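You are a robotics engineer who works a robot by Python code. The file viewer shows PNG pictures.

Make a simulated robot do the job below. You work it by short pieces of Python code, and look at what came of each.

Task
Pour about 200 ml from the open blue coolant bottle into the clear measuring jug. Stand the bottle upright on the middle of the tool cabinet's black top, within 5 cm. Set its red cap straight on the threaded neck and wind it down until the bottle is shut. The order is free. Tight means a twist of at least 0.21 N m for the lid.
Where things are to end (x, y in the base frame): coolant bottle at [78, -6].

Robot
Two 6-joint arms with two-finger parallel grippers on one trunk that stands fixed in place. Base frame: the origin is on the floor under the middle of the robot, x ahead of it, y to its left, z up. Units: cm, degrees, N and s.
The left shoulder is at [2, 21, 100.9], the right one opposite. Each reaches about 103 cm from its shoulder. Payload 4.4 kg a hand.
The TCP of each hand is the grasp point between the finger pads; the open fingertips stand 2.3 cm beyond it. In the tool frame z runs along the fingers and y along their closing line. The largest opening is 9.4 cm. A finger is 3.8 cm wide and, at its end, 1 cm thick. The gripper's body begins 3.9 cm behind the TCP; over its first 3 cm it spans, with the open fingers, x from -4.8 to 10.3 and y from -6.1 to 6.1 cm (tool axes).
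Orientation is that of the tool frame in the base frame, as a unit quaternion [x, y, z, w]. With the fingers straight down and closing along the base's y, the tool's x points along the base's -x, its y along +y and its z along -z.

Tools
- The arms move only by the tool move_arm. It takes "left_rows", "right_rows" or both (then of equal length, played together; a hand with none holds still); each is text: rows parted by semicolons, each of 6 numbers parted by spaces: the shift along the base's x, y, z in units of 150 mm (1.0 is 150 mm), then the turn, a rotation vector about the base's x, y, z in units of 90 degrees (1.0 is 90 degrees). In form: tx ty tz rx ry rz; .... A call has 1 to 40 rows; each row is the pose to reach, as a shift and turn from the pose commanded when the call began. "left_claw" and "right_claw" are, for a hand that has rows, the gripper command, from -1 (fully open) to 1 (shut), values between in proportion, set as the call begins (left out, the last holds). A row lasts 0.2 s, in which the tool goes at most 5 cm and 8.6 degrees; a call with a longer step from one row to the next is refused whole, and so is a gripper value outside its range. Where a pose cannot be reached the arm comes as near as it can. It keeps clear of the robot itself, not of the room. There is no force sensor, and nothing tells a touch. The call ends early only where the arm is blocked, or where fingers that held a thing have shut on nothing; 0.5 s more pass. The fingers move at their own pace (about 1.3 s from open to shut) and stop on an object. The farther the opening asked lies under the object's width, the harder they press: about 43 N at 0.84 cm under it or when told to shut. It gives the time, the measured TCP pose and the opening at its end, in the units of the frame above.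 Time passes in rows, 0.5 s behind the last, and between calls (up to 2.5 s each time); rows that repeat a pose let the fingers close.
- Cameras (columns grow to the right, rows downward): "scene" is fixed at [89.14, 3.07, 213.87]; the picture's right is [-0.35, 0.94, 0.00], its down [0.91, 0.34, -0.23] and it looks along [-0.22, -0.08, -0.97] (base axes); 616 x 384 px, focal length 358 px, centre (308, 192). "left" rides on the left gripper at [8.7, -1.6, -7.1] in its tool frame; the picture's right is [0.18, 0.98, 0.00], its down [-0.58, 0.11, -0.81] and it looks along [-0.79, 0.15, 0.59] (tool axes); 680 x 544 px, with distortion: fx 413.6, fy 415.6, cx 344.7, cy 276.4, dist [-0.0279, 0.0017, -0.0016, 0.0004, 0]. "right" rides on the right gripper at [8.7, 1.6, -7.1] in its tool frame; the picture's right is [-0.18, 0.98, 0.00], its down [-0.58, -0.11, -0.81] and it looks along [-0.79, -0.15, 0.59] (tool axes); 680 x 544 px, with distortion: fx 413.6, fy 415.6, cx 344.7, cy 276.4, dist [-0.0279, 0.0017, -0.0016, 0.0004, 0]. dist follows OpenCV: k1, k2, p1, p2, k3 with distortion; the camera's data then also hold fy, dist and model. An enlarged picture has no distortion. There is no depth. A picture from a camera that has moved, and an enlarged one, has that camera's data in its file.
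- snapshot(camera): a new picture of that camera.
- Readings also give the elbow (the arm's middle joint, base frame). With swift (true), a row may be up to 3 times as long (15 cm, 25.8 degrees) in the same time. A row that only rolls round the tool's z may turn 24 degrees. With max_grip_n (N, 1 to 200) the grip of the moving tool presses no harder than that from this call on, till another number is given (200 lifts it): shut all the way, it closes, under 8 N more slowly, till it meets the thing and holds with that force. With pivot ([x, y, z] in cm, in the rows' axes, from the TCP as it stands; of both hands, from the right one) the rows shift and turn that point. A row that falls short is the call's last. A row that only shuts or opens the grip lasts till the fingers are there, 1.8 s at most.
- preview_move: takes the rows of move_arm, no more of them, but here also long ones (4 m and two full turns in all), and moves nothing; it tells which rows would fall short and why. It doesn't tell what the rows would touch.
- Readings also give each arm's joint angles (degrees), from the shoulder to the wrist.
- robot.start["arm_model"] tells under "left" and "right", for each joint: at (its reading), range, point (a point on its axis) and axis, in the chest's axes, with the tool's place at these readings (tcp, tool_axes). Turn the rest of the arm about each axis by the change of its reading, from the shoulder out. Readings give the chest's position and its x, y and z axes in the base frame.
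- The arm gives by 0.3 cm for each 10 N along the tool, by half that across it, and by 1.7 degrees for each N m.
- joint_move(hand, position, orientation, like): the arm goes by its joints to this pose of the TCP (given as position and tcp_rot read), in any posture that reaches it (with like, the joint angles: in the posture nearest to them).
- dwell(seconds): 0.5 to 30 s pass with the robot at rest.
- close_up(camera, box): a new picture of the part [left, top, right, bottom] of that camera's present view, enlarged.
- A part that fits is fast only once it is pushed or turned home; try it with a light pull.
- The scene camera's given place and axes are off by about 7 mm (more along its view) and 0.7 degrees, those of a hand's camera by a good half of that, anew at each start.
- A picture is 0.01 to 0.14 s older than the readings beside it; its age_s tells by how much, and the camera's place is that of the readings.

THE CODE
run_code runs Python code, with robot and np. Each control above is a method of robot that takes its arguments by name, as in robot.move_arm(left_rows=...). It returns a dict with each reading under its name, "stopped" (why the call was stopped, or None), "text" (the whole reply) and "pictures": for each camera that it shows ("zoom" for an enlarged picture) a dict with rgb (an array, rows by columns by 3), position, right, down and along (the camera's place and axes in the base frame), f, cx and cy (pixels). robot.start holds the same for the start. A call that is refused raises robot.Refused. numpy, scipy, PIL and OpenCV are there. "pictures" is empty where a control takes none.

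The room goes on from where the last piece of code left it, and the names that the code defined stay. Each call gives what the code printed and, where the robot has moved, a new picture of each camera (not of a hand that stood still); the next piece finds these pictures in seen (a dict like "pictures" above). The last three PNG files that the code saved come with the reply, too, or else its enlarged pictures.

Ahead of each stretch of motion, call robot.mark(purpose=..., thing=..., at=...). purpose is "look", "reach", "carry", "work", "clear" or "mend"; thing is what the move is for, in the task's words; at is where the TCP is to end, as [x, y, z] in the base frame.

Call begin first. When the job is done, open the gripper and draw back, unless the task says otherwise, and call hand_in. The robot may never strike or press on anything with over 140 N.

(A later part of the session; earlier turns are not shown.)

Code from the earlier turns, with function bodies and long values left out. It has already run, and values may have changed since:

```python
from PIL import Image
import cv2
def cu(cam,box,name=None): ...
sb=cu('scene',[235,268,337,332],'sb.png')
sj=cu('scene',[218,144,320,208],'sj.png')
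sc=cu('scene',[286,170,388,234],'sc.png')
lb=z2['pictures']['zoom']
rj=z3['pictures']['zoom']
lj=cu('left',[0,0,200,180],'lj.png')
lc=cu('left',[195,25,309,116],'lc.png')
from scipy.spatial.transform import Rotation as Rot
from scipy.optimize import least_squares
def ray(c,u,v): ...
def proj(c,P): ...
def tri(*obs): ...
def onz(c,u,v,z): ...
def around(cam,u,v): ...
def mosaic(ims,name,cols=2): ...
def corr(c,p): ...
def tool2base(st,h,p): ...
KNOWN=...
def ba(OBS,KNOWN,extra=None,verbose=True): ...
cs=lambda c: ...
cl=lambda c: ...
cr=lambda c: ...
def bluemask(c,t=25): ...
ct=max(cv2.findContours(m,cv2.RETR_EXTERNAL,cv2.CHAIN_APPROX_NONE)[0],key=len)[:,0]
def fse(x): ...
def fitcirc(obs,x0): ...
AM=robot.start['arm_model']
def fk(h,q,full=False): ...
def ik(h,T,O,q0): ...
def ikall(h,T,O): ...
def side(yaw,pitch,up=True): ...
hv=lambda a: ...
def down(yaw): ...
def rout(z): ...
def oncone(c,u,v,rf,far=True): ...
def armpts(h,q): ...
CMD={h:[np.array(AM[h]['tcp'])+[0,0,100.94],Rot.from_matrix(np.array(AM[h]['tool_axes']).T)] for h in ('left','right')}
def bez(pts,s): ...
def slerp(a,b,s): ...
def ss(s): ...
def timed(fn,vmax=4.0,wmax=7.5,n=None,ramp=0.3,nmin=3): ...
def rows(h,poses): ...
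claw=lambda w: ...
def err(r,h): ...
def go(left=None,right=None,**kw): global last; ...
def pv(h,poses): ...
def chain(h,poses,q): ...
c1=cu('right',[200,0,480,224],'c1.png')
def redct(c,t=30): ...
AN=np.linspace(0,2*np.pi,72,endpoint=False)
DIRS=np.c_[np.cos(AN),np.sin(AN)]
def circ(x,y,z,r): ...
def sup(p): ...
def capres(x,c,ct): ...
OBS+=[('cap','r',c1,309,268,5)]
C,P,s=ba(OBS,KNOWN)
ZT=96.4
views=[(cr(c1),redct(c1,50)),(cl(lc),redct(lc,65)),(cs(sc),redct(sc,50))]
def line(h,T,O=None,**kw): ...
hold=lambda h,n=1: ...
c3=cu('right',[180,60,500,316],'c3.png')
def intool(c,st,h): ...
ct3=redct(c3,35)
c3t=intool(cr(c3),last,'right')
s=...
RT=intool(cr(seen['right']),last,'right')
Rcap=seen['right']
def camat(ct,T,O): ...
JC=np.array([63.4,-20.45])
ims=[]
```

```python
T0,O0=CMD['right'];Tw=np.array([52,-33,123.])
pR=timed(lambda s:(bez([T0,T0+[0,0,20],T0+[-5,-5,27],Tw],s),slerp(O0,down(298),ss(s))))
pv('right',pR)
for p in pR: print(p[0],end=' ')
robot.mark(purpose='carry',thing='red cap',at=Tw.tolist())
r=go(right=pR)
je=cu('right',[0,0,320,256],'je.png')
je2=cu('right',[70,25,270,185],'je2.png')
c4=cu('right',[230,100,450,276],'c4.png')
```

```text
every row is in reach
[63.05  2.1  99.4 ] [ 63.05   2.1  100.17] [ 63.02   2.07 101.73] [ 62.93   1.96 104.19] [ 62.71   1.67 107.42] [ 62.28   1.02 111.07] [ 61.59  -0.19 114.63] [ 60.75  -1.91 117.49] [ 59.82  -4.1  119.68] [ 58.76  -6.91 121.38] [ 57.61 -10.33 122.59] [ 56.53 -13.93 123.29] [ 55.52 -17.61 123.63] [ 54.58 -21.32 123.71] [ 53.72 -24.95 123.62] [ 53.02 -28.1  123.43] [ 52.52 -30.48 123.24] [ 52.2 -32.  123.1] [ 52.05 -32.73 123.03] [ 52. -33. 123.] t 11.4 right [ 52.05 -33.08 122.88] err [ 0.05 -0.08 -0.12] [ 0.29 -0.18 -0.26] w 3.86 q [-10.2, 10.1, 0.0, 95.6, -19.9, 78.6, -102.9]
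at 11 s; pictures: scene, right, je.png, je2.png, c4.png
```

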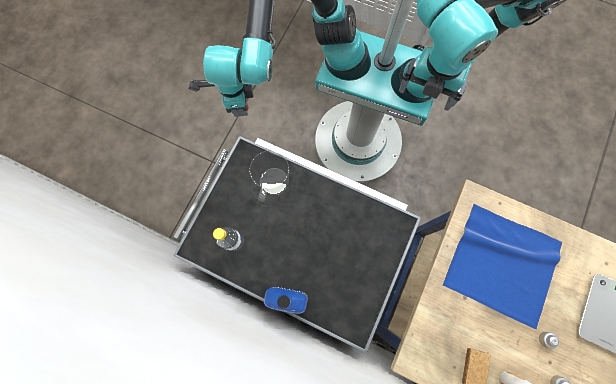

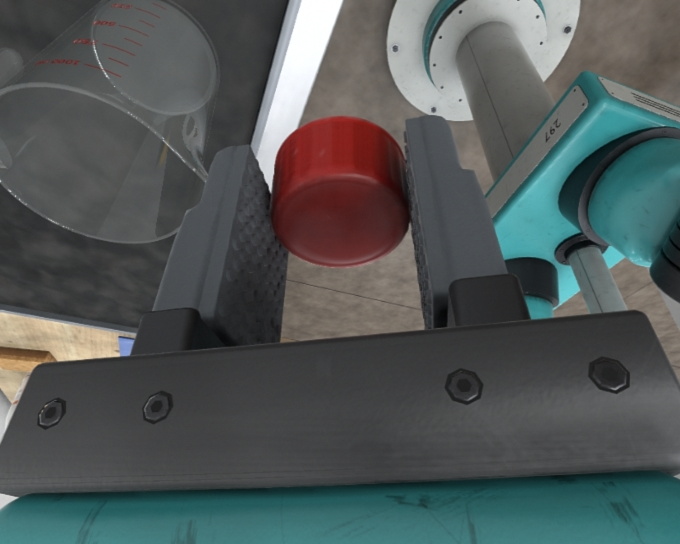

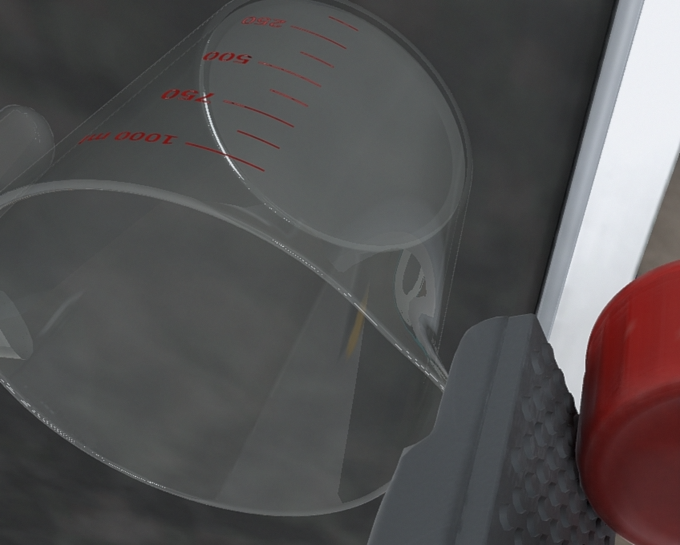

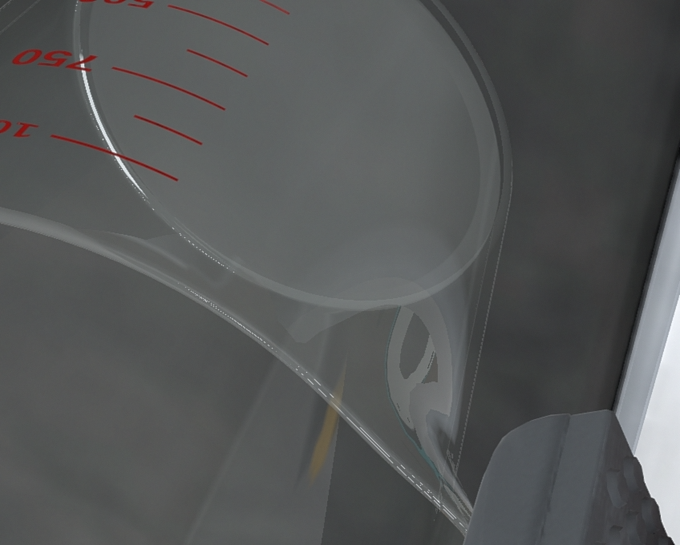

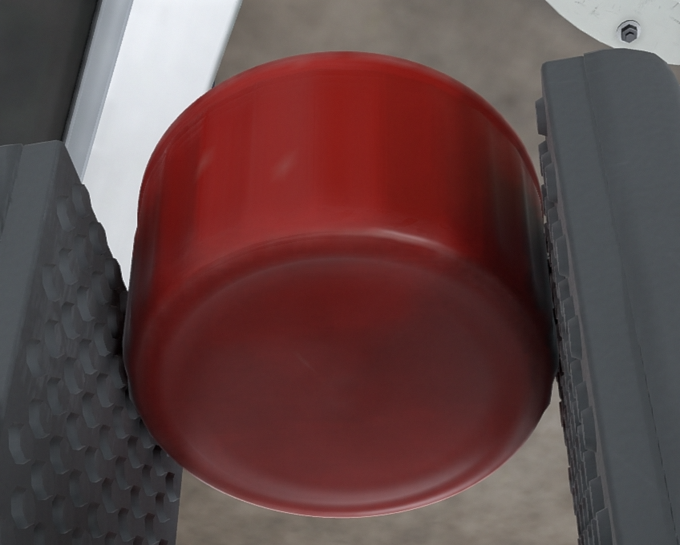

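```python
stW=last;Rw0=seen['right']
jm0=cu('right',[70,0,184,91]);jl0=cu('right',[60,0,260,160]);jf0=cu('right',[110,70,224,161])
pts=np.array([onz(cs(sb),u,v,111.2) for u,v in ct[::3]])[:,:2]
s=least_squares(fse,[96.4,-1.7,1.78,6,3.2,4],loss='soft_l1',f_scale=.05);print(s.x,np.degrees(s.x[2]))
cB=np.array([s.x[0],s.x[1],ZT]);yB=np.degrees(s.x[2])-180
def se(a,b,n,N=720):
    t=np.linspace(0,2*np.pi,N,endpoint=False);r=(np.abs(np.cos(t)/a)**n+np.abs(np.sin(t)/b)**n)**(-1/n);return np.c_[r*np.cos(t),r*np.sin(t)]
R2=lambda d:np.array([[np.cos(np.radians(d)),-np.sin(np.radians(d))],[np.sin(np.radians(d)),np.cos(np.radians(d))]])
SE=se(5.9,2.93,4,3000)
def simhook(c,yb,A,B,mu=1.0,c2=14,N=300,pr=True):
    c=np.array(c[:2],float);A=np.array(A,float);B=np.array(B,float)
    for k in range(N+1):
        g=A+(B-A)*k/N;dg=(B-A)/N;R=R2(g[2]);W=SE@R2(yb).T;q=(W+c-g[:2])@R
        ok=(q[:,0]<2.2);i=np.where(ok,q[:,1],-9).argmax();pen=q[i,1]-g[3]/2;gap=q[ok,1].min()+g[3]/2
        if pr and (k%(N//4)==0 or gap<0): print('  s',round(k/N,2),'hand',g,'bottle',c,round(yb,1),'mis',round(g[2]-yb,1),'zc',round(((c-g[:2])@R)[0],2),'fargap',round(-pen,2),'neargap',round(gap,2),'end',round(q[:,0].min(),2))
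        if gap<0: break
        if pen>0:
            n=-R[:,1];t=R[:,0];r=W[i];rp=np.array([-r[1],r[0]]);M=np.eye(2)+np.outer(rp,rp)/c2
            v=n*pen+t*(dg[:2]@t-np.radians(dg[2])*q[i,1]);f=np.linalg.solve(M,v)
            if abs(f@t)>mu*(f@n):
                f=n+np.sign(f@t)*mu*t;f*=pen/((M@f)@n)
            c=c+f;yb+=np.degrees(rp@f/c2)
    return c,yb
ya=-56.5
Ta=cB+[0,0,8.5]-2.7*hv(ya);print(Ta,ikall('left',Ta,side(ya,10)))
for d,yy,w in [((-2.6,0),-62,7.0),((-3.0,0.3),-63,7.0),((-2.2,-.8),-61,7.0)]:
    Tb=Ta+[*d,0];print(Tb,yy,ik('left',Tb,side(yy,10),[-8,77,0,12,54,51,102]))
    for mu,c2 in ((1,12),(1,28),(.5,14)):
        print(' mu',mu,c2);simhook(cB,yB,[*Ta[:2],ya,9.4],[*Tb[:2],yy,w],mu,c2)
```

```text
[96.67 -1.74  1.76  5.91  2.93  4.06] 100.74195929124792
[ 95.18   0.51 104.9 ] [array([  -4.42,   72.01,    0.  ,   43.45, -102.25,  -43.11, -112.1 ]), array([ -8.36,  79.86,   0.  ,   7.25,  52.68,  51.83, 105.33])]
[ 92.58   0.51 104.9 ] -62 (array([-7.47, 72.77,  0.  , 22.07, 59.14, 53.57, 94.95]), np.float64(4.126874350748558e-11))
 mu 1 12
  s 0.0 hand [ 95.18   0.51 -56.5    9.4 ] bottle [96.67 -1.74] -79.3 mis 22.8 zc 2.7 fargap 0.5 neargap 1.73 end -3.24
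  s 0.25 hand [ 94.53   0.51 -57.88   8.8 ] bottle [96.54 -1.89] -77.2 mis 19.3 zc 3.1 fargap -0.01 neargap 2.04 end -2.87
  s 0.5 hand [ 93.88   0.51 -59.25   8.2 ] bottle [96.19 -2.27] -71.4 mis 12.1 zc 3.57 fargap -0.01 neargap 1.97 end -2.42
  s 0.75 hand [ 93.23   0.51 -60.62   7.6 ] bottle [95.8  -2.64] -65.2 mis 4.6 zc 4.01 fargap -0.01 neargap 1.71 end -1.93
  s 1.0 hand [ 92.58   0.51 -62.     7.  ] bottle [95.25 -3.04] -59.2 mis -2.8 zc 4.39 fargap -0.01 neargap 1.17 end -1.53
 mu 1 28
  s 0.0 hand [ 95.18   0.51 -56.5    9.4 ] bottle [96.67 -1.74] -79.3 mis 22.8 zc 2.7 fargap 0.5 neargap 1.73 end -3.24
  s 0.25 hand [ 94.53   0.51 -57.88   8.8 ] bottle [96.48 -1.87] -77.8 mis 19.9 zc 3.06 fargap -0.01 neargap 1.99 end -2.91
  s 0.5 hand [ 93.88   0.51 -59.25   8.2 ] bottle [95.99 -2.21] -73.7 mis 14.5 zc 3.42 fargap -0.01 neargap 1.82 end -2.56
  s 0.75 hand [ 93.23   0.51 -60.62   7.6 ] bottle [95.47 -2.54] -69.5 mis 8.9 zc 3.76 fargap -0.01 neargap 1.54 end -2.21
  s 1.0 hand [ 92.58   0.51 -62.     7.  ] bottle [94.89 -2.87] -65.4 mis 3.4 zc 4.07 fargap -0.01 neargap 1.14 end -1.86
 mu 0.5 14
  s 0.0 hand [ 95.18   0.51 -56.5    9.4 ] bottle [96.67 -1.74] -79.3 mis 22.8 zc 2.7 fargap 0.5 neargap 1.73 end -3.24
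  s 0.25 hand [ 94.53   0.51 -57.88   8.8 ] bottle [96.53 -1.88] -77.3 mis 19.4 zc 3.09 fargap -0.01 neargap 2.03 end -2.87
  s 0.5 hand [ 93.88   0.51 -59.25   8.2 ] bottle [96.16 -2.26] -71.8 mis 12.5 zc 3.55 fargap -0.01 neargap 1.94 end -2.44
  s 0.75 hand [ 93.23   0.51 -60.62   7.6 ] bottle [95.75 -2.62] -66.0 mis 5.4 zc 3.97 fargap -0.01 neargap 1.69 end -1.98
  s 1.0 hand [ 92.58   0.51 -62.     7.  ] bottle [95.19 -3.01] -60.3 mis -1.7 zc 4.33 fargap -0.01 neargap 1.18 end -1.58
[ 92.18   0.81 104.9 ] -63 (array([-7.16, 72.14,  0.  , 23.22, 59.64, 54.56, 93.98]), np.float64(3.58792752115694e-14))
 mu 1 12
  s 0.0 hand [ 95.18   0.51 -56.5    9.4 ] bottle [96.67 -1.74] -79.3 mis 22.8 zc 2.7 fargap 0.5 neargap 1.73 end -3.24
  s 0.25 hand [ 94.43   0.59 -58.12   8.8 ] bottle [96.52 -1.88] -76.7 mis 18.6 zc 3.2 fargap -0.01 neargap 2.12 end -2.77
  s 0.5 hand [ 93.68   0.66 -59.75   8.2 ] bottle [96.14 -2.22] -70.1 mis 10.3 zc 3.73 fargap -0.01 neargap 2.08 end -2.25
  s 0.75 hand [ 92.93   0.74 -61.38   7.6 ] bottle [95.68 -2.56] -63.0 mis 1.6 zc 4.22 fargap -0.01 neargap 1.77 end -1.7
  s 1.0 hand [ 92.18   0.81 -63.     7.  ] bottle [95.07 -2.93] -55.9 mis -7.1 zc 4.65 fargap -0.01 neargap 1.13 end -1.32
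 mu 1 28
  s 0.0 hand [ 95.18   0.51 -56.5    9.4 ] bottle [96.67 -1.74] -79.3 mis 22.8 zc 2.7 fargap 0.5 neargap 1.73 end -3.24
  s 0.25 hand [ 94.43   0.59 -58.12   8.8 ] bottle [96.45 -1.86] -77.4 mis 19.3 zc 3.15 fargap -0.01 neargap 2.06 end -2.82
  s 0.5 hand [ 93.68   0.66 -59.75   8.2 ] bottle [95.92 -2.16] -72.8 mis 13.0 zc 3.57 fargap -0.01 neargap 1.92 end -2.42
  s 0.75 hand [ 92.93   0.74 -61.38   7.6 ] bottle [95.33 -2.44] -68.0 mis 6.7 zc 3.94 fargap -0.01 neargap 1.65 end -2.01
  s 1.0 hand [ 92.18   0.81 -63.     7.  ] bottle [94.63 -2.73] -63.5 mis 0.5 zc 4.27 fargap -0.01 neargap 1.18 end -1.63
 mu 0.5 14
  s 0.0 hand [ 95.18   0.51 -56.5    9.4 ] bottle [96.67 -1.74] -79.3 mis 22.8 zc 2.7 fargap 0.5 neargap 1.73 end -3.24
  s 0.25 hand [ 94.43   0.59 -58.12   8.8 ] bottle [96.51 -1.88] -76.8 mis 18.7 zc 3.19 fargap -0.01 neargap 2.11 end -2.78
  s 0.5 hand [ 93.68   0.66 -59.75   8.2 ] bottle [96.1  -2.21] -70.5 mis 10.8 zc 3.7 fargap -0.01 neargap 2.06 end -2.28
  s 0.75 hand [ 92.93   0.74 -61.38   7.6 ] bottle [95.63 -2.54] -63.9 mis 2.5 zc 4.17 fargap -0.01 neargap 1.76 end -1.75
  s 1.0 hand [ 92.18   0.81 -63.     7.  ] bottle [94.98 -2.9 ] -57.4 mis -5.6 zc 4.58 fargap -0.01 neargap 1.15 end -1.37
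[ 92.98  -0.29 104.9 ] -61 (array([-8.12, 73.71,  0.  , 20.54, 58.43, 52.35, 96.25]), np.float64(7.274827312319197e-11))
 mu 1 12
  s 0.0 hand [ 95.18   0.51 -56.5    9.4 ] bottle [96.67 -1.74] -79.3 mis 22.8 zc 2.7 fargap 0.5 neargap 1.73 end -3.24
  s 0.25 hand [ 94.63   0.31 -57.62   8.8 ] bottle [96.53 -1.96] -77.5 mis 19.9 zc 2.94 fargap -0.01 neargap 1.94 end -3.03
  s 0.5 hand [ 94.08   0.11 -58.75   8.2 ] bottle [96.18 -2.5 ] -72.8 mis 14.1 zc 3.32 fargap -0.01 neargap 1.81 end -2.66
  s 0.75 hand [ 93.53  -0.09 -59.88   7.6 ] bottle [95.83 -3.02] -67.9 mis 8.0 zc 3.69 fargap -0.01 neargap 1.57 end -2.27
  s 1.0 hand [ 92.98  -0.29 -61.     7.  ] bottle [95.39 -3.56] -62.8 mis 1.8 zc 4.03 fargap -0.01 neargap 1.16 end -1.88
 mu 1 28
  s 0.0 hand [ 95.18   0.51 -56.5    9.4 ] bottle [96.67 -1.74] -79.3 mis 22.8 zc 2.7 fargap 0.5 neargap 1.73 end -3.24
  s 0.25 hand [ 94.63   0.31 -57.62   8.8 ] bottle [96.48 -1.94] -78.0 mis 20.4 zc 2.9 fargap -0.01 neargap 1.9 end -3.06
  s 0.5 hand [ 94.08   0.11 -58.75   8.2 ] bottle [96.02 -2.45] -74.7 mis 16.0 zc 3.2 fargap -0.01 neargap 1.67 end -2.78
  s 0.75 hand [ 93.53  -0.09 -59.88   7.6 ] bottle [95.55 -2.95] -71.3 mis 11.4 zc 3.49 fargap -0.01 neargap 1.38 end -2.5
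  s 1.0 hand [ 92.98  -0.29 -61.     7.  ] bottle [95.04 -3.44] -67.9 mis 6.9 zc 3.76 fargap -0.01 neargap 1.02 end -2.2
 mu 0.5 14
  s 0.0 hand [ 95.18   0.51 -56.5    9.4 ] bottle [96.67 -1.74] -79.3 mis 22.8 zc 2.7 fargap 0.5 neargap 1.73 end -3.24
  s 0.25 hand [ 94.63   0.31 -57.62   8.8 ] bottle [96.52 -1.96] -77.6 mis 20.0 zc 2.93 fargap -0.01 neargap 1.94 end -3.03
  s 0.5 hand [ 94.08   0.11 -58.75   8.2 ] bottle [96.16 -2.49] -73.1 mis 14.4 zc 3.3 fargap -0.01 neargap 1.79 end -2.68
  s 0.75 hand [ 93.53  -0.09 -59.88   7.6 ] bottle [95.78 -3.01] -68.5 mis 8.6 zc 3.66 fargap -0.01 neargap 1.54 end -2.31
  s 1.0 hand [ 92.98  -0.29 -61.     7.  ] bottle [95.34 -3.54] -63.7 mis 2.7 zc 3.99 fargap -0.01 neargap 1.15 end -1.94
at 11 s; pictures: 055_zoom.png, 056_zoom.png, 057_zoom.png
```

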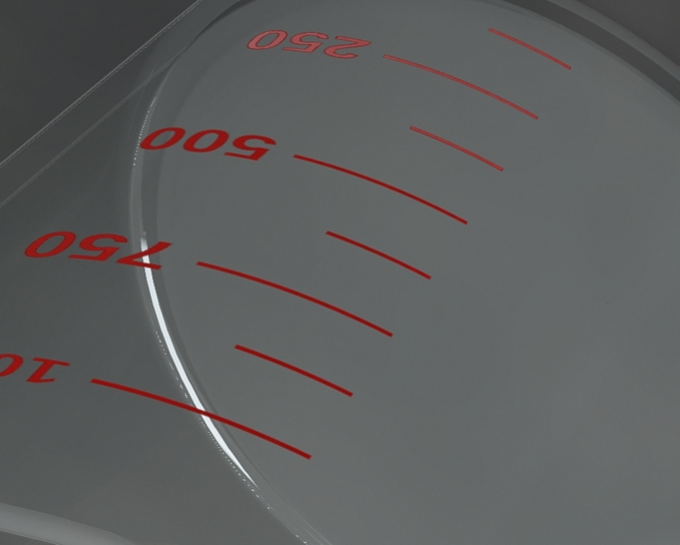

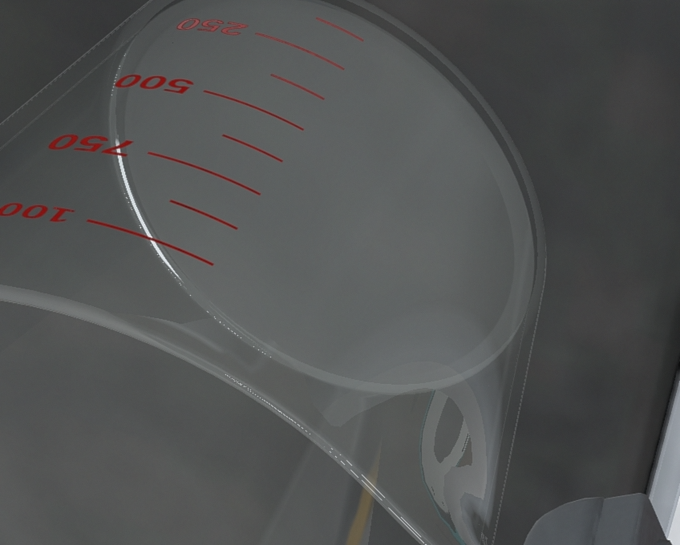

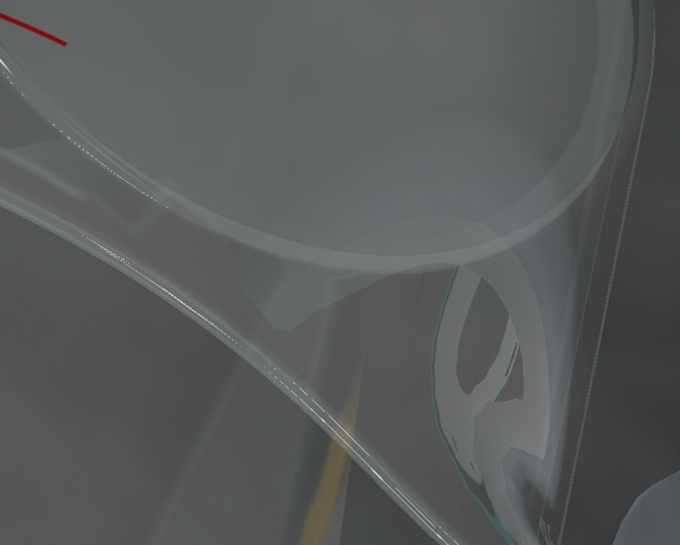

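```python
PIT=8;ya=-56.5
T0,O0=CMD['left'];Tp=cB+[0,0,8.8]-10.5*hv(ya)
pL=timed(lambda s:(bez([T0,T0+[20,5,-5],Tp-16*hv(ya)+[0,0,4],Tp],s),slerp(O0,side(ya,PIT),1-(1-s)**1.35)))
pv('left',pL)
Q=chain('left',pL,AM['left']['at'])
for p,q in list(zip(pL,Q))[::3]+[(pL[-1],Q[-1])]: print(p[0],q,armpts('left',q[:7])[[3,4]].ravel())
assert Q[:,7].max()<.05
robot.mark(purpose='reach',thing='coolant bottle',at=[94,-0.7,104.9])
r=go(left=pL)
b1=cu('left',[150,0,550,320],'b1.png')
b1s=cu('scene',[250,250,390,340],'b1s.png')
```

```text
every row is in reach
[ 43.23  12.57 144.1 ] [-42.57  11.66   0.    73.04 -15.13 108.5   36.4    0.  ] [ 38.8    7.2  161.84  43.29  12.66 161.8 ]
[ 45.05  13.02 143.57] [-39.48  13.26   0.    70.21 -11.76 108.23  38.35   0.  ] [ 41.4    8.59 161.75  45.67  14.2  161.22]
[ 50.12  14.2  141.41] [-31.26  17.67   0.    63.67  -2.14 106.54  44.26   0.  ] [ 48.25  12.74 160.31  51.88  18.52 158.48]
[ 57.12  15.56 136.98] [-21.09  23.58   0.    58.03  11.1  101.49  52.72   0.  ] [ 56.58  18.56 155.79  59.27  24.1  152.33]
[ 64.31  16.48 131.01] [-12.43  29.74   0.    55.51  24.04  93.04  60.52   0.  ] [ 63.85  23.83 148.58  65.47  28.71 143.74]
[ 71.56  16.64 123.89] [-5.82 36.72  0.   54.44 36.63 82.15 66.84  0.  ] [ 70.01  27.61 139.4   70.5   31.46 133.5 ]
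[ 78.85  15.53 116.13] [-1.65 45.06  0.   52.66 49.57 69.91 71.84  0.  ] [ 75.22  28.99 129.12  74.63  31.48 122.54]
[ 85.85  12.26 108.94] [-0.65 54.71  0.   48.09 62.46 57.34 76.4   0.  ] [ 79.56  26.8  119.53  78.21  27.79 112.67]
[ 89.93   8.32 105.7 ] [-2.28 61.47  0.   42.14 68.48 49.81 80.5   0.  ] [ 81.95  22.78 115.2   80.5   23.08 108.3 ]
[ 90.87   7.02 105.2 ] [-3.06 63.37  0.   39.65 68.73 48.48 82.12  0.  ] [ 82.54  21.36 114.59  81.19  21.63 107.66]
[ 90.87   7.02 105.2 ] [-3.06 63.37  0.   39.65 68.73 48.48 82.12  0.  ] [ 82.54  21.36 114.59  81.19  21.63 107.66]
t 17.5 left [ 90.81   7.02 105.05] err [-0.06  0.   -0.15] [ 0.2  -0.   -0.13] w 9.39 q [-3.0, 63.2, 0.0, 39.9, 68.8, 48.5, 81.8]
at 17 s; pictures: scene, left, b1.png, b1s.png
```

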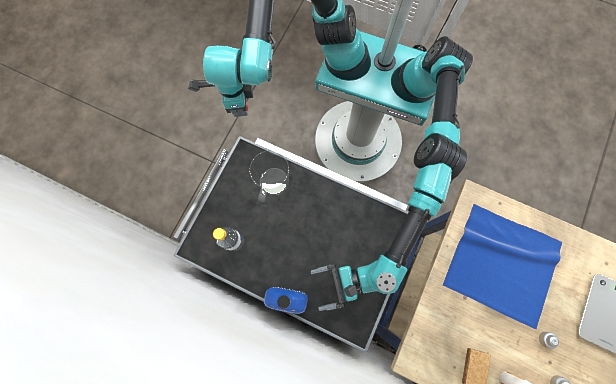

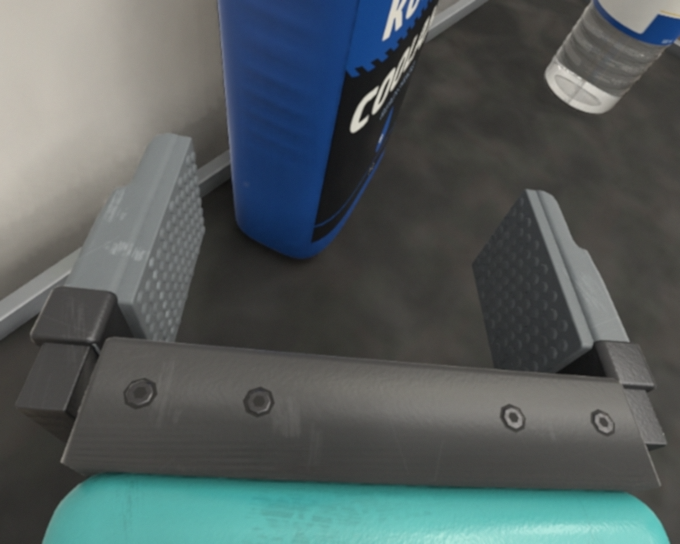

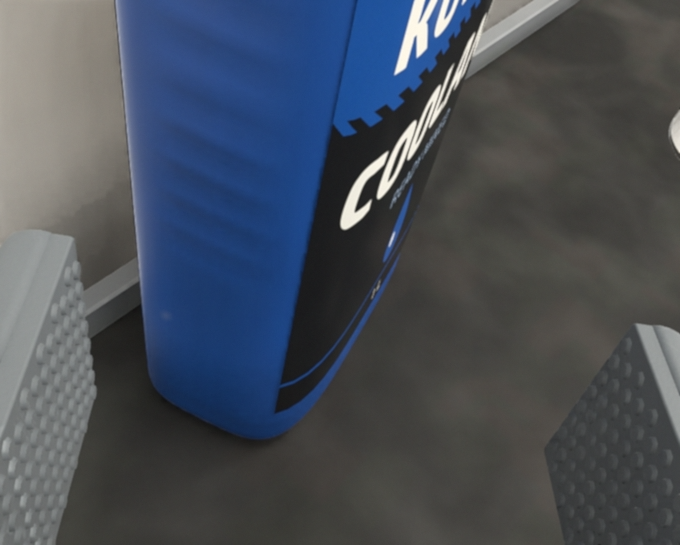

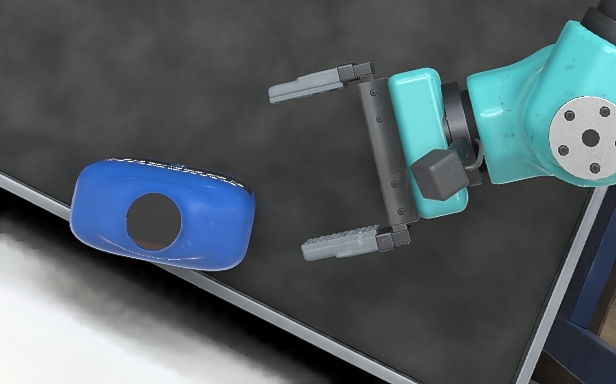

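```python
stP=last
g1=cu('scene',[295,255,397,319],'g1.png')
for n in ('bo','bi','tn','st'):
    for sg in (1,-1): print(n,sg,proj(cs(g1),tool2base(stP,'left',P[n]*[1,sg,1])))
print('wrist',proj(cs(g1),armpts('left',stP['left_joint angles'])[3]))
def overlay(c,curves,name=None):
    im=np.ascontiguousarray(c['rgb'].copy())
    for cv in curves: cv2.polylines(im,[(proj(c,cv)*16).astype(np.int32)],True,(255,255,0),1,cv2.LINE_AA,4)
    if name: Image.fromarray(im).save(name)
    return im
def bsec(c,y,z,k=0): 
    q=se(5.9-k,2.93-k,4,120)@R2(y).T+c[:2];return np.c_[q,np.full(len(q),z)]
overlay(cl(b1),[bsec(cB,yB,ZT,.4),bsec(cB,yB,ZT+.8),bsec(cB,yB,ZT+6),bsec(cB,yB,ZT+12)],'o1.png');
```

```text
bo 1 [[240.91 111.59]]
bo -1 [[279.95 279.45]]
bi 1 [[249.6  148.97]]
bi -1 [[271.02 241.03]]
tn 1 [[ 95.24 126.04]]
tn -1 [[139.04 328.04]]
st 1 [[133.37  90.37]]
st -1 [[189.88 345.28]]
wrist [[537.01 161.47]]
at 17 s; pictures: g1.png, o1.png
```

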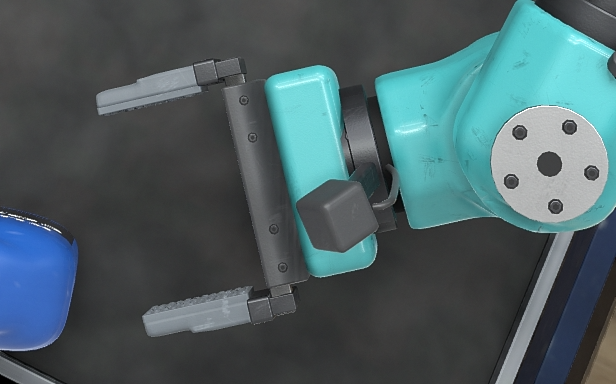

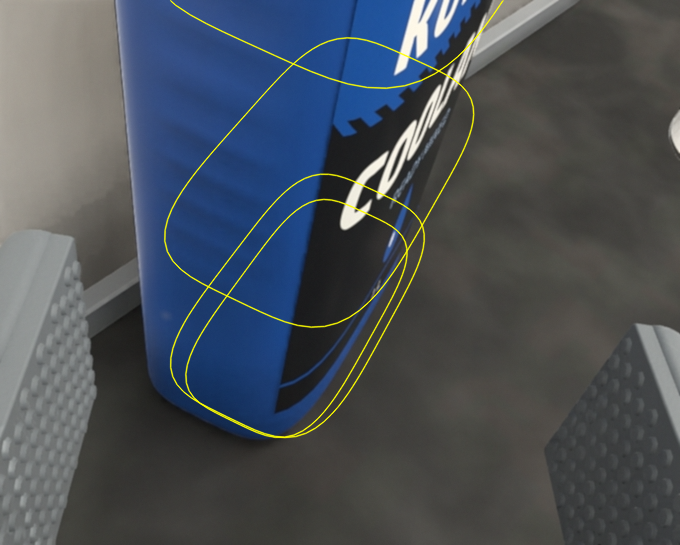

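```python
OBS+=[('spot','l',lb,325,158,1.5),('spot','l',b1,390,239,5),('lab','l',lb,436,121,1.5),('lab','l',b1,275,413,5)]
SG=[(stP,'left',g1,[('bo',1,244,100),('bi',1,252.5,137.5),('bi',-1,274,229.5),('bo',-1,283,267.5)])]
def extra(C,P):
    r=[]
    for st,h,c,ff in SG:
        for n,sg,u,v in ff: r+=list((proj(corr(c,C['s']),tool2base(st,h,P[n]*[1,sg,1]))[0]-[u,v])/3)
    return r
C_old=C
C,P,s=ba(OBS,KNOWN,extra)
print(s.fun[:2*len(OBS)+8].reshape(-1,2).T,s.fun[-8:])
def fitbottle(c,x0,z):
    m=cv2.morphologyEx(bluemask(c,28)&(c['rgb'][...,2].astype(int)-c['rgb'][...,1]>20).astype(np.uint8),cv2.MORPH_OPEN,np.ones((3,3)))
    ct=max(cv2.findContours(m,cv2.RETR_EXTERNAL,cv2.CHAIN_APPROX_NONE)[0],key=cv2.contourArea)[:,0]
    pts=np.array([onz(cs(c),u,v,z) for u,v in ct[::3]])[:,:2]
    def f(x):
        q=(pts-x[:2])@R2(x[2]);return ((np.abs(q[:,0]/x[3])**4+np.abs(q[:,1]/x[4])**4)**.25-1)*np.linalg.norm(q,axis=1)
    return least_squares(f,[*x0,5.9,2.93],loss='soft_l1',f_scale=.05).x
x=fitbottle(sb,[97,-1.7,-79],P['mouth'][2]-6.2);print(x)
ZT=P['FLb'][2];cB=np.array([x[0],x[1],ZT]);yB=x[2]
overlay(cl(b1),[bsec(cB,yB,ZT,.4),bsec(cB,yB,ZT+.8),bsec(cB,yB,ZT+6),bsec(cB,yB,ZT+12)],'o1.png');
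```

```text
cost 40.84805115011741 max 2.8453453940074382 71 183
s [ 0.54 -1.05 -0.87 -0.13 -1.03 -0.42] [0.19 0.34 0.17 0.18 0.09 0.09]
l [-0.42 -0.18 -0.62 -0.2  -0.06  0.02] [0.02 0.05 0.08 0.08 0.06 0.05]
r [ 0.2   0.47  0.4   0.21  0.37 -0.07] [0.02 0.05 0.08 0.09 0.07 0.05]
FLb [103.13  25.56  95.74] [0.13 0.1  0.16]
FLt [103.13  25.58  96.79] [0.12 0.1  0.16]
FRb [ 97.97 -40.87  95.74] [0.13 0.11 0.16]
FRt [ 97.97 -40.91  96.78] [0.13 0.1  0.16]
NLt [58.71 29.02 96.78] [0.08 0.08 0.16]
NRt [ 53.55 -37.47  96.79] [0.1  0.1  0.16]
bench [106.77  37.54  89.67] [0.27 0.19 0.36]
cap [63.23  2.21 98.08] [0.08 0.06 0.15]
hand [54.29 25.2  92.54] [0.13 0.12 0.36]
jugb [ 63.43 -20.53  96.23] [0.12 0.1  0.24]
lab [94.31  3.39 98.06] [0.19 0.11 0.23]
mouth [ 97.23  -1.69 117.11] [0.1  0.08 0.14]
spot [ 94.53  -1.93 101.01] [0.17 0.12 0.18]
yel [ 87.01 -24.8  117.75] [0.11 0.07 0.12]
bo [ 2.65  3.98 -5.02] [0.05 0.04 0.06]
bi [ 2.65  2.18 -5.02] [0.05 0.02 0.06]
tn [1.87 4.83 2.18] [0.03 0.03 0.05]
tf [-1.87  4.85  2.17] [0.03 0.04 0.06]
rn [ 1.87  4.82 -3.04] [0.04 0.04 0.06]
st [ 1.92  6.06 -0.07] [0.06 0.06 0.08]
base [0.12 0.01 2.96] [0.77 0.09 1.48]
base2 [24.74  2.09  0.  ] [0.21 0.26 1.  ]
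[[ 1.14 -0.46  0.39 -0.04 -0.43 -0.61 -0.79 -0.75 -0.22  0.51 -0.19  0.83 -0.07  0.54 -0.59 -0.24  0.19 -0.22 -0.48 -0.08  0.81 -1.01  0.78 -0.38
   0.29 -0.11  0.06  0.46  0.18  0.01  0.24  0.11  1.67  1.48  0.52 -0.01]
 [ 0.78  0.39  0.13  0.96  0.05 -0.12 -1.22  0.13  0.16 -0.19  0.4  -0.15  0.8   0.41  1.91 -0.69  0.11 -0.03  0.25  0.03 -0.98  0.42  0.23 -0.06
   0.05 -0.02  0.01  0.06 -0.27 -0.58 -0.18 -0.54 -2.04 -1.96 -2.66 -2.85]] [-0.54  0.56 -0.49  0.48 -0.53  0.45 -0.57  0.55]
[ 97.18  -1.68 -79.24   5.96   2.96]
at 17 s; pictures: o1.png
```

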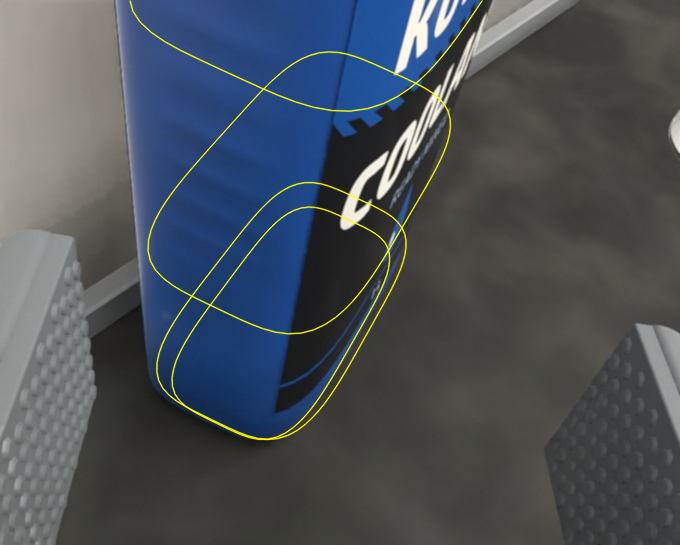

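```python
KNOWN=[]
C,P,s=ba(OBS,KNOWN,extra)
print(s.fun[:2*len(OBS)].reshape(-1,2).T,s.fun[-8:])
x=fitbottle(sb,[97,-1.7,-79],P['mouth'][2]-6.2);print(x)
ZT=P['FLb'][2];cB=np.array([x[0],x[1],ZT]);yB=x[2]
def bsec(c,y,z,k=0): 
    q=se(6.0-k,3.0-k,4,120)@R2(y).T+c[:2];return np.c_[q,np.full(len(q),z)]
SE=se(6,3,4,3000)
overlay(cl(b1),[bsec(cB,yB,ZT,.4),bsec(cB,yB,ZT+.8),bsec(cB,yB,ZT+6),bsec(cB,yB,ZT+12)],'o1.png')
for ya in (-54,-55,-56):
    Ta=cB+[0,0,8.7]-3.1*hv(ya)+0.15*hv(ya+90);print(ya,Ta,ik('left',Ta,side(ya,PIT),[-8,77,0,12,54,51,102]));pv('left',line('left',Ta,side(ya,PIT)))
```

```text
cost 17.20162624211819 max 1.8361743548913636 29 175
s [ 0.04  0.08 -0.37  0.34 -0.81 -0.47] [0.23 0.37 0.2  0.19 0.1  0.11]
l [-0.41 -0.23 -0.41 -0.19 -0.1   0.02] [0.02 0.05 0.09 0.08 0.06 0.05]
r [ 0.19  0.41  0.6   0.23  0.44 -0.09] [0.02 0.05 0.08 0.09 0.07 0.05]
FLb [103.05  25.47  95.73] [0.13 0.1  0.16]
FLt [103.05  25.49  96.76] [0.12 0.1  0.16]
FRb [ 97.89 -40.75  95.73] [0.13 0.11 0.16]
FRt [ 97.89 -40.78  96.76] [0.13 0.11 0.15]
NLt [58.78 28.93 96.76] [0.08 0.08 0.16]
NRt [ 53.63 -37.34  96.76] [0.1  0.11 0.16]
bench [106.55  37.33  89.77] [0.26 0.19 0.35]
cap [63.29  2.22 98.01] [0.08 0.06 0.15]
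hand [54.37 25.14 92.51] [0.13 0.12 0.36]
jugb [ 63.51 -20.51  96.1 ] [0.12 0.1  0.24]
lab [94.31  3.37 98.  ] [0.19 0.11 0.23]
mouth [ 97.37  -1.71 116.92] [0.11 0.08 0.14]
spot [ 94.54  -1.93 100.94] [0.17 0.12 0.18]
yel [ 87.19 -24.76 117.52] [0.12 0.07 0.13]
bo [ 2.61  3.91 -4.88] [0.05 0.04 0.07]
bi [ 2.61  2.15 -4.88] [0.05 0.02 0.07]
tn [1.84 4.77 2.22] [0.03 0.03 0.05]
tf [-1.84  4.78  2.21] [0.03 0.04 0.06]
rn [ 1.84  4.75 -2.93] [0.04 0.04 0.06]
st [1.88 5.98 0.01] [0.06 0.06 0.08]
base [-0.77  0.02  2.95] [0.8  0.1  1.48]
base2 [24.78  2.12  0.  ] [0.21 0.26 1.  ]
[[ 0.08 -0.14  0.62 -0.79 -0.22 -0.42  0.21 -0.93  0.4   0.29  0.32  0.16  0.31  0.11  0.31 -0.28  0.17 -0.21  0.13  0.03  0.72 -0.99  0.86  0.05
  -0.04  0.16 -0.08 -0.16  0.1   0.01  0.06  0.03]
 [ 0.08  0.2  -0.02  0.53 -0.03 -0.15 -0.76  0.03  0.49 -0.2   0.12 -0.06  0.42 -0.16  1.84 -0.59  0.1  -0.03 -0.08 -0.04 -1.07  0.49  0.15  0.01
  -0.01  0.03 -0.02  0.01 -0.15 -0.33 -0.05 -0.14]] [-0.47  0.44 -0.44  0.25 -0.54 -0.08 -0.59 -0.09]
[ 97.27  -1.7  -79.26   5.92   2.94]
-54 [ 95.57   0.89 104.43] (array([-7.77, 77.42,  0.  , 13.77, 57.71, 47.13, 99.65]), np.float64(4.609514036040238e-12))
every row is in reach
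-55 [ 95.62   0.92 104.43] (array([ -7.73,  79.47,   0.  ,   9.19,  56.1 ,  49.52, 102.15]), np.float64(1.6646265267371234e-13))
every row is in reach
-56 [ 95.66   0.95 104.43] (array([ -7.74,  82.52,   0.  ,   2.44,  53.94,  52.5 , 105.72]), np.float64(0.1178658436366576))
every row is in reach
at 17 s; pictures: scene, o1.png
```

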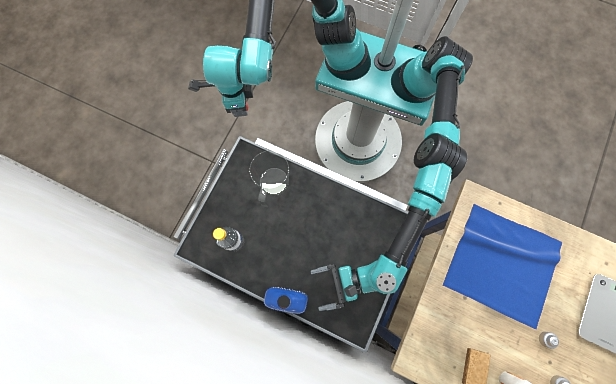

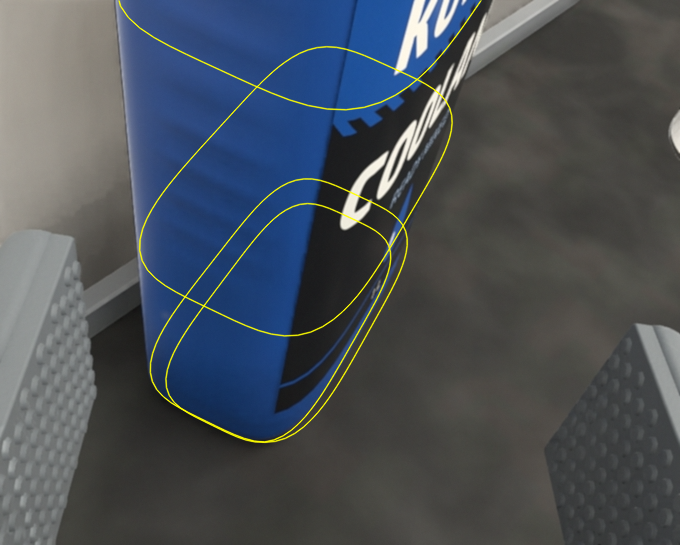

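```python
ya=-54
T0,O0=CMD['left'];Ta=cB+[0,0,8.7]-3.15*hv(ya)+0.35*hv(ya+90)
pL=timed(lambda s:(bez([T0,cB+[0,0,9.1]-7.5*hv(ya)+1.7*hv(ya+90),Ta],s),slerp(O0,side(ya,PIT),s)),vmax=1.3)
print(chain('left',pL,last['left_joint angles']));pv('left',pL)
robot.mark(purpose='reach',thing='coolant bottle',at=Ta.round(1).tolist())
r=go(left=pL)
g2=cu('scene',[250,264,352,328],'g2.png');print(fitbottle(g2,[97,-1.7,-79],110.7))
for d,yy,w in [((-2.8,0.1),-61,7.0),((-3.0,0.1),-62,7.0)]:
    Tb=Ta+[*d,0];print(Tb,yy,ik('left',Tb,side(yy,PIT),[-8,77,0,12,54,51,102]))
    for mu,c2 in ((1,12),(1,28)):
        print(' mu',mu,c2);simhook(cB,yB,[*Ta[:2],ya,9.4],[*Tb[:2],yy,w],mu,c2)
```

```text
[[ -3.13  63.7    0.    39.03  68.49  48.46  82.53   0.  ]
 [ -3.44  64.97   0.    36.6   67.54  48.37  84.13   0.  ]
 [ -4.01  67.05   0.    32.68  65.98  48.19  86.72   0.  ]
 [ -4.69  69.24   0.    28.59  64.3   47.97  89.46   0.  ]
 [ -5.43  71.47   0.    24.48  62.56  47.76  92.24   0.  ]
 [ -6.23  73.75   0.    20.28  60.72  47.59  95.1    0.  ]
 [ -7.04  76.09   0.    15.98  58.78  47.54  98.04   0.  ]
 [ -7.57  77.71   0.    12.94  57.4   47.64 100.11   0.  ]
 [ -7.71  78.17   0.    12.07  57.    47.7  100.7    0.  ]]
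every row is in reach
t 19.6 left [ 95.57   1.09 104.3 ] err [-0.13  0.04 -0.13] [ 0.02  0.01 -0.08] w 9.39 q [-7.7, 77.7, 0.0, 12.9, 57.3, 47.5, 100.3]
[ 97.28  -1.71 -79.34   5.91   2.94]
[ 92.9    1.15 104.43] -61 (array([-6.61, 73.  ,  0.  , 22.56, 62.25, 52.86, 92.36]), np.float64(7.305478407618369e-14))
 mu 1 12
  s 0.0 hand [ 95.7    1.05 -54.     9.4 ] bottle [97.27 -1.7 ] -79.3 mis 25.3 zc 3.15 fargap 0.61 neargap 1.48 end -2.86
  s 0.25 hand [ 95.     1.08 -55.75   8.8 ] bottle [97.18 -1.81] -77.8 mis 22.0 zc 3.61 fargap -0.01 neargap 1.91 end -2.44
  s 0.5 hand [ 94.3   1.1 -57.5   8.2] bottle [96.84 -2.21] -71.8 mis 14.3 zc 4.15 fargap -0.01 neargap 1.86 end -1.94
  s 0.75 hand [ 93.6    1.13 -59.25   7.6 ] bottle [96.46 -2.59] -65.3 mis 6.1 zc 4.65 fargap -0.01 neargap 1.61 end -1.4
  s 1.0 hand [ 92.9    1.15 -61.     7.  ] bottle [95.97 -2.99] -58.5 mis -2.5 zc 5.11 fargap -0.01 neargap 1.09 end -0.91
 mu 1 28
  s 0.0 hand [ 95.7    1.05 -54.     9.4 ] bottle [97.27 -1.7 ] -79.3 mis 25.3 zc 3.15 fargap 0.61 neargap 1.48 end -2.86
  s 0.25 hand [ 95.     1.08 -55.75   8.8 ] bottle [97.14 -1.8 ] -78.2 mis 22.4 zc 3.58 fargap -0.01 neargap 1.87 end -2.46
  s 0.5 hand [ 94.3   1.1 -57.5   8.2] bottle [96.65 -2.16] -73.9 mis 16.4 zc 4.01 fargap -0.01 neargap 1.73 end -2.08
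  s 0.75 hand [ 93.6    1.13 -59.25   7.6 ] bottle [96.12 -2.5 ] -69.5 mis 10.2 zc 4.41 fargap -0.01 neargap 1.46 end -1.68
  s 1.0 hand [ 92.9    1.15 -61.     7.  ] bottle [95.53 -2.85] -65.0 mis 4.0 zc 4.77 fargap -0.01 neargap 1.05 end -1.27
[ 92.7    1.15 104.43] -62 (array([-6.52, 73.17,  0.  , 22.1 , 62.14, 54.06, 92.45]), np.float64(1.778849622682069e-13))
 mu 1 12
  s 0.0 hand [ 95.7    1.05 -54.     9.4 ] bottle [97.27 -1.7 ] -79.3 mis 25.3 zc 3.15 fargap 0.61 neargap 1.48 end -2.86
  s 0.25 hand [ 94.95   1.08 -56.     8.8 ] bottle [97.17 -1.83] -77.5 mis 21.5 zc 3.65 fargap -0.01 neargap 1.95 end -2.41
  s 0.5 hand [ 94.2   1.1 -58.    8.2] bottle [96.8  -2.25] -71.2 mis 13.2 zc 4.22 fargap -0.01 neargap 1.92 end -1.87
  s 0.75 hand [ 93.45   1.13 -60.     7.6 ] bottle [96.38 -2.66] -64.4 mis 4.4 zc 4.74 fargap -0.01 neargap 1.64 end -1.3
  s 1.0 hand [ 92.7    1.15 -62.     7.  ] bottle [95.86 -3.08] -57.1 mis -4.9 zc 5.22 fargap -0.01 neargap 1.1 end -0.82
 mu 1 28
  s 0.0 hand [ 95.7    1.05 -54.     9.4 ] bottle [97.27 -1.7 ] -79.3 mis 25.3 zc 3.15 fargap 0.61 neargap 1.48 end -2.86
  s 0.25 hand [ 94.95   1.08 -56.     8.8 ] bottle [97.12 -1.82] -78.0 mis 22.0 zc 3.61 fargap -0.01 neargap 1.91 end -2.44
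  s 0.5 hand [ 94.2   1.1 -58.    8.2] bottle [96.6 -2.2] -73.5 mis 15.5 zc 4.06 fargap -0.01 neargap 1.79 end -2.03
  s 0.75 hand [ 93.45   1.13 -60.     7.6 ] bottle [96.04 -2.56] -68.9 mis 8.9 zc 4.49 fargap -0.01 neargap 1.52 end -1.59
  s 1.0 hand [ 92.7    1.15 -62.     7.  ] bottle [95.38 -2.93] -64.2 mis 2.2 zc 4.86 fargap -0.01 neargap 1.07 end -1.16
at 20 s; pictures: scene, left, g2.png
```

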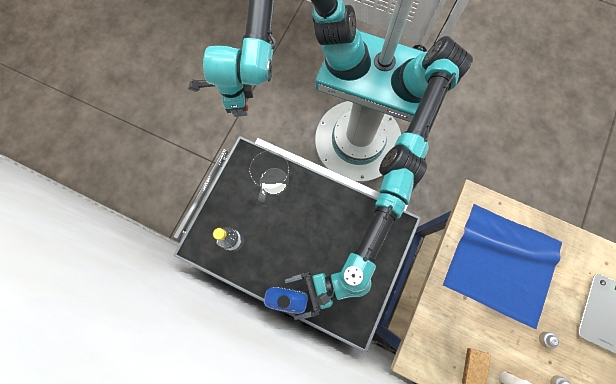

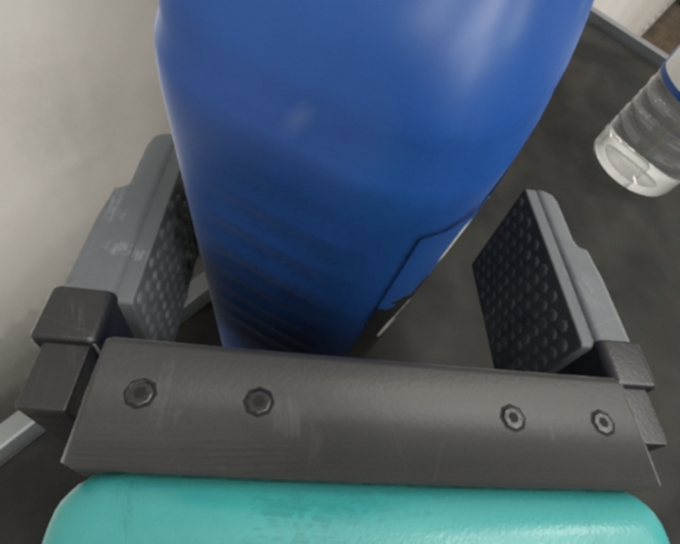

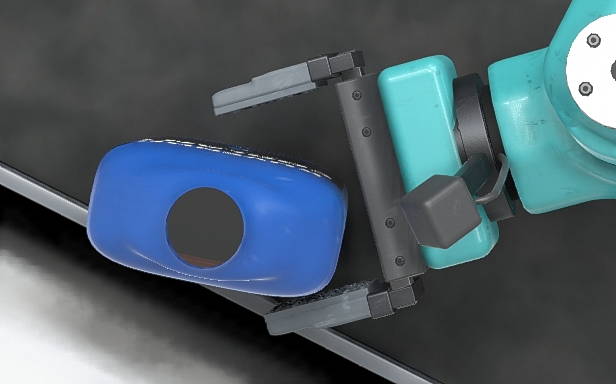

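```python
d,yy,w=(-3.0,-0.3),-59,7.2
Tb=Ta+[*d,0]
for mu,c2 in ((1,12),(1,28)):
    c,y=simhook(cB,yB,[*Ta[:2],ya,9.4],[*Tb[:2],yy,w],mu,c2,pr=False);print(c,y,ik('left',np.r_[c,104.4]-2.9*hv(y),side(y,PIT),[-8,77,0,12,54,51,102]))
robot.mark(purpose='reach',thing='coolant bottle',at=Tb.round(1).tolist())
r=go(left=line('left',Tb,side(yy,PIT),n=7),left_claw=claw(w))
g2=cu('scene',[245,258,347,322],'g2.png');print(fitbottle(g2,[96,-2.7,-62],110.7))
```

```text
[95.91 -3.2 ] -57.432449809964766 (array([-8.34, 76.22,  0.  , 16.88, 59.59, 49.02, 96.93]), np.float64(1.3646724175577493e-13))
[95.44 -3.06] -64.16464972640645 (array([ -7.67,  82.61,   0.  ,   2.22,  56.27,  59.93, 103.36]), np.float64(0.7271303962797214))
t 21.3 left [ 92.73   0.94 104.46] err [0.03 0.19 0.03] [-0.22  0.03  0.1 ] w 7.2 q [-6.9, 71.1, 0.0, 27.1, 64.3, 49.3, 89.8]
[ 95.51  -2.71 -62.62   5.98   2.9 ]
at 21 s; pictures: scene, left, g2.png
```

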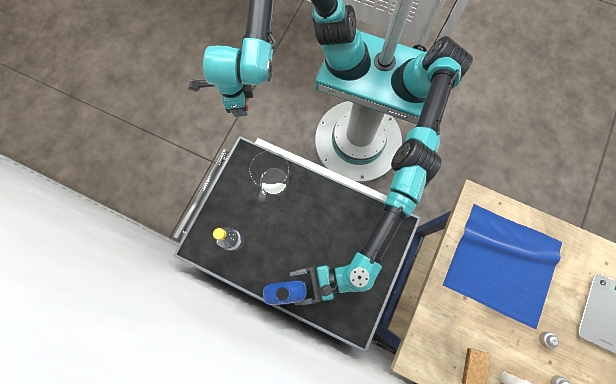

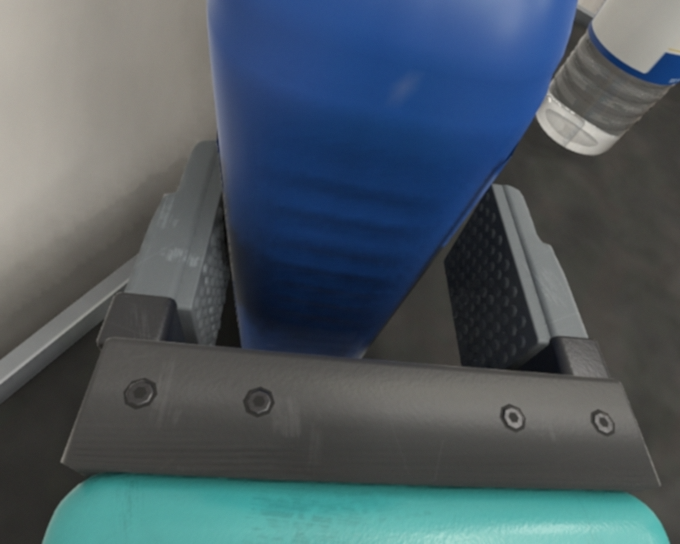

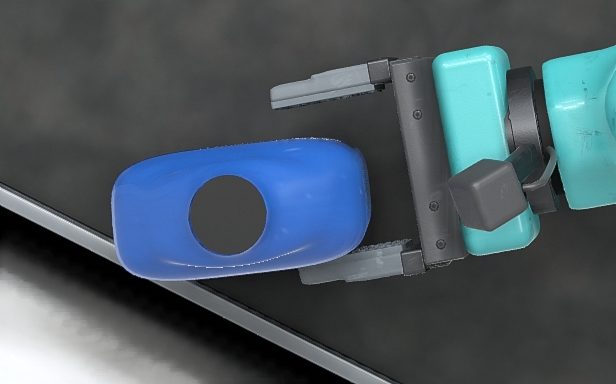

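```python
print(onz(cs(g2),228,215,116.92))
c=np.array([95.55,-2.75,ZT])
b2=cu('left',[100,0,600,400])
overlay(cl(b2),[bsec(c,-62.6,ZT+h) for h in (.8,4,8,12,14)],'o1.png')
for yy in (-60,-61,-62):
    Tc=c+[0,0,8.7]-2.9*hv(yy)-0.3*hv(yy+90);print(yy,Tc,ik('left',Tc,side(yy,PIT),[-8,77,0,12,54,51,102]))
```

```text
[ 95.59  -2.75 116.92]
-60 [ 93.84  -0.39 104.43] (array([-7.84, 76.55,  0.  , 15.7 , 59.57, 52.41, 96.94]), np.float64(1.7563397441486302e-11))
-61 [ 93.88  -0.36 104.43] (array([-7.78, 78.24,  0.  , 11.89, 58.42, 54.53, 98.93]), np.float64(2.281408366330445e-13))
-62 [ 93.92  -0.33 104.43] (array([ -7.79,  81.76,   0.  ,   4.07,  56.21,  57.81, 103.03]), np.float64(5.0884683669187824e-14))
at 21 s; pictures: o1.png
```

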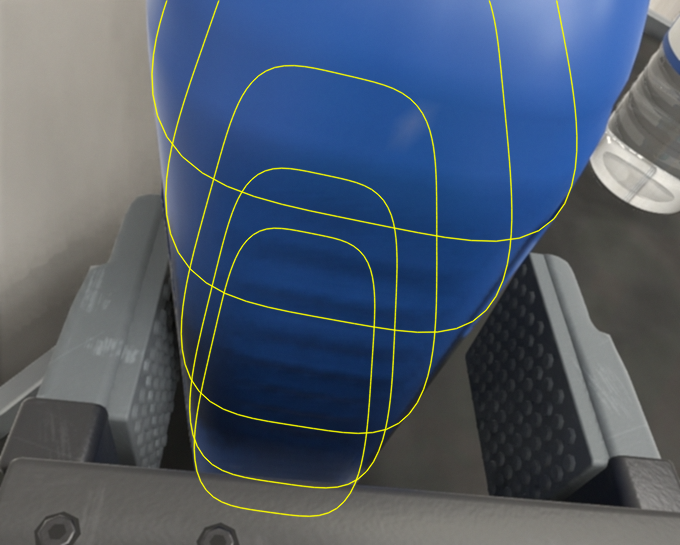

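```python
yy=-61
T0,O0=CMD['left'];Tc=c+[0,0,8.7]-2.8*hv(yy)-0.1*hv(yy+90)
pL=timed(lambda s:(bez([T0,T0+0.55*hv(yy+90)+0.5*hv(yy),Tc],s),slerp(O0,side(yy,PIT),s)),n=4)
robot.mark(purpose='reach',thing='coolant bottle',at=Tc.round(1).tolist())
r=go(left=pL)
r=go(left=hold('left'),left_claw=1,max_grip_n=40)
stG=last;Lg=cu('left',[100,0,600,400])
g2=cu('scene',[245,258,347,322],'g2.png');print(fitbottle(g2,[96,-2.7,-62],110.7))
```

```text
t 22.5 left [ 94.04  -0.3  104.24] err [-0.07  0.05 -0.19] [-0.03  0.11  0.1 ] w 7.19 q [-7.8, 79.4, 0.0, 9.3, 57.6, 55.3, 100.5]
t 23.6 left [ 94.05  -0.31 104.24] err [-0.06  0.04 -0.19] [-0.03  0.11  0.1 ] w 5.65 q [-7.8, 79.4, 0.0, 9.3, 57.6, 55.3, 100.5]
[ 95.35  -2.86 -61.75   5.94   2.9 ]
at 24 s; pictures: scene, left, g2.png
```

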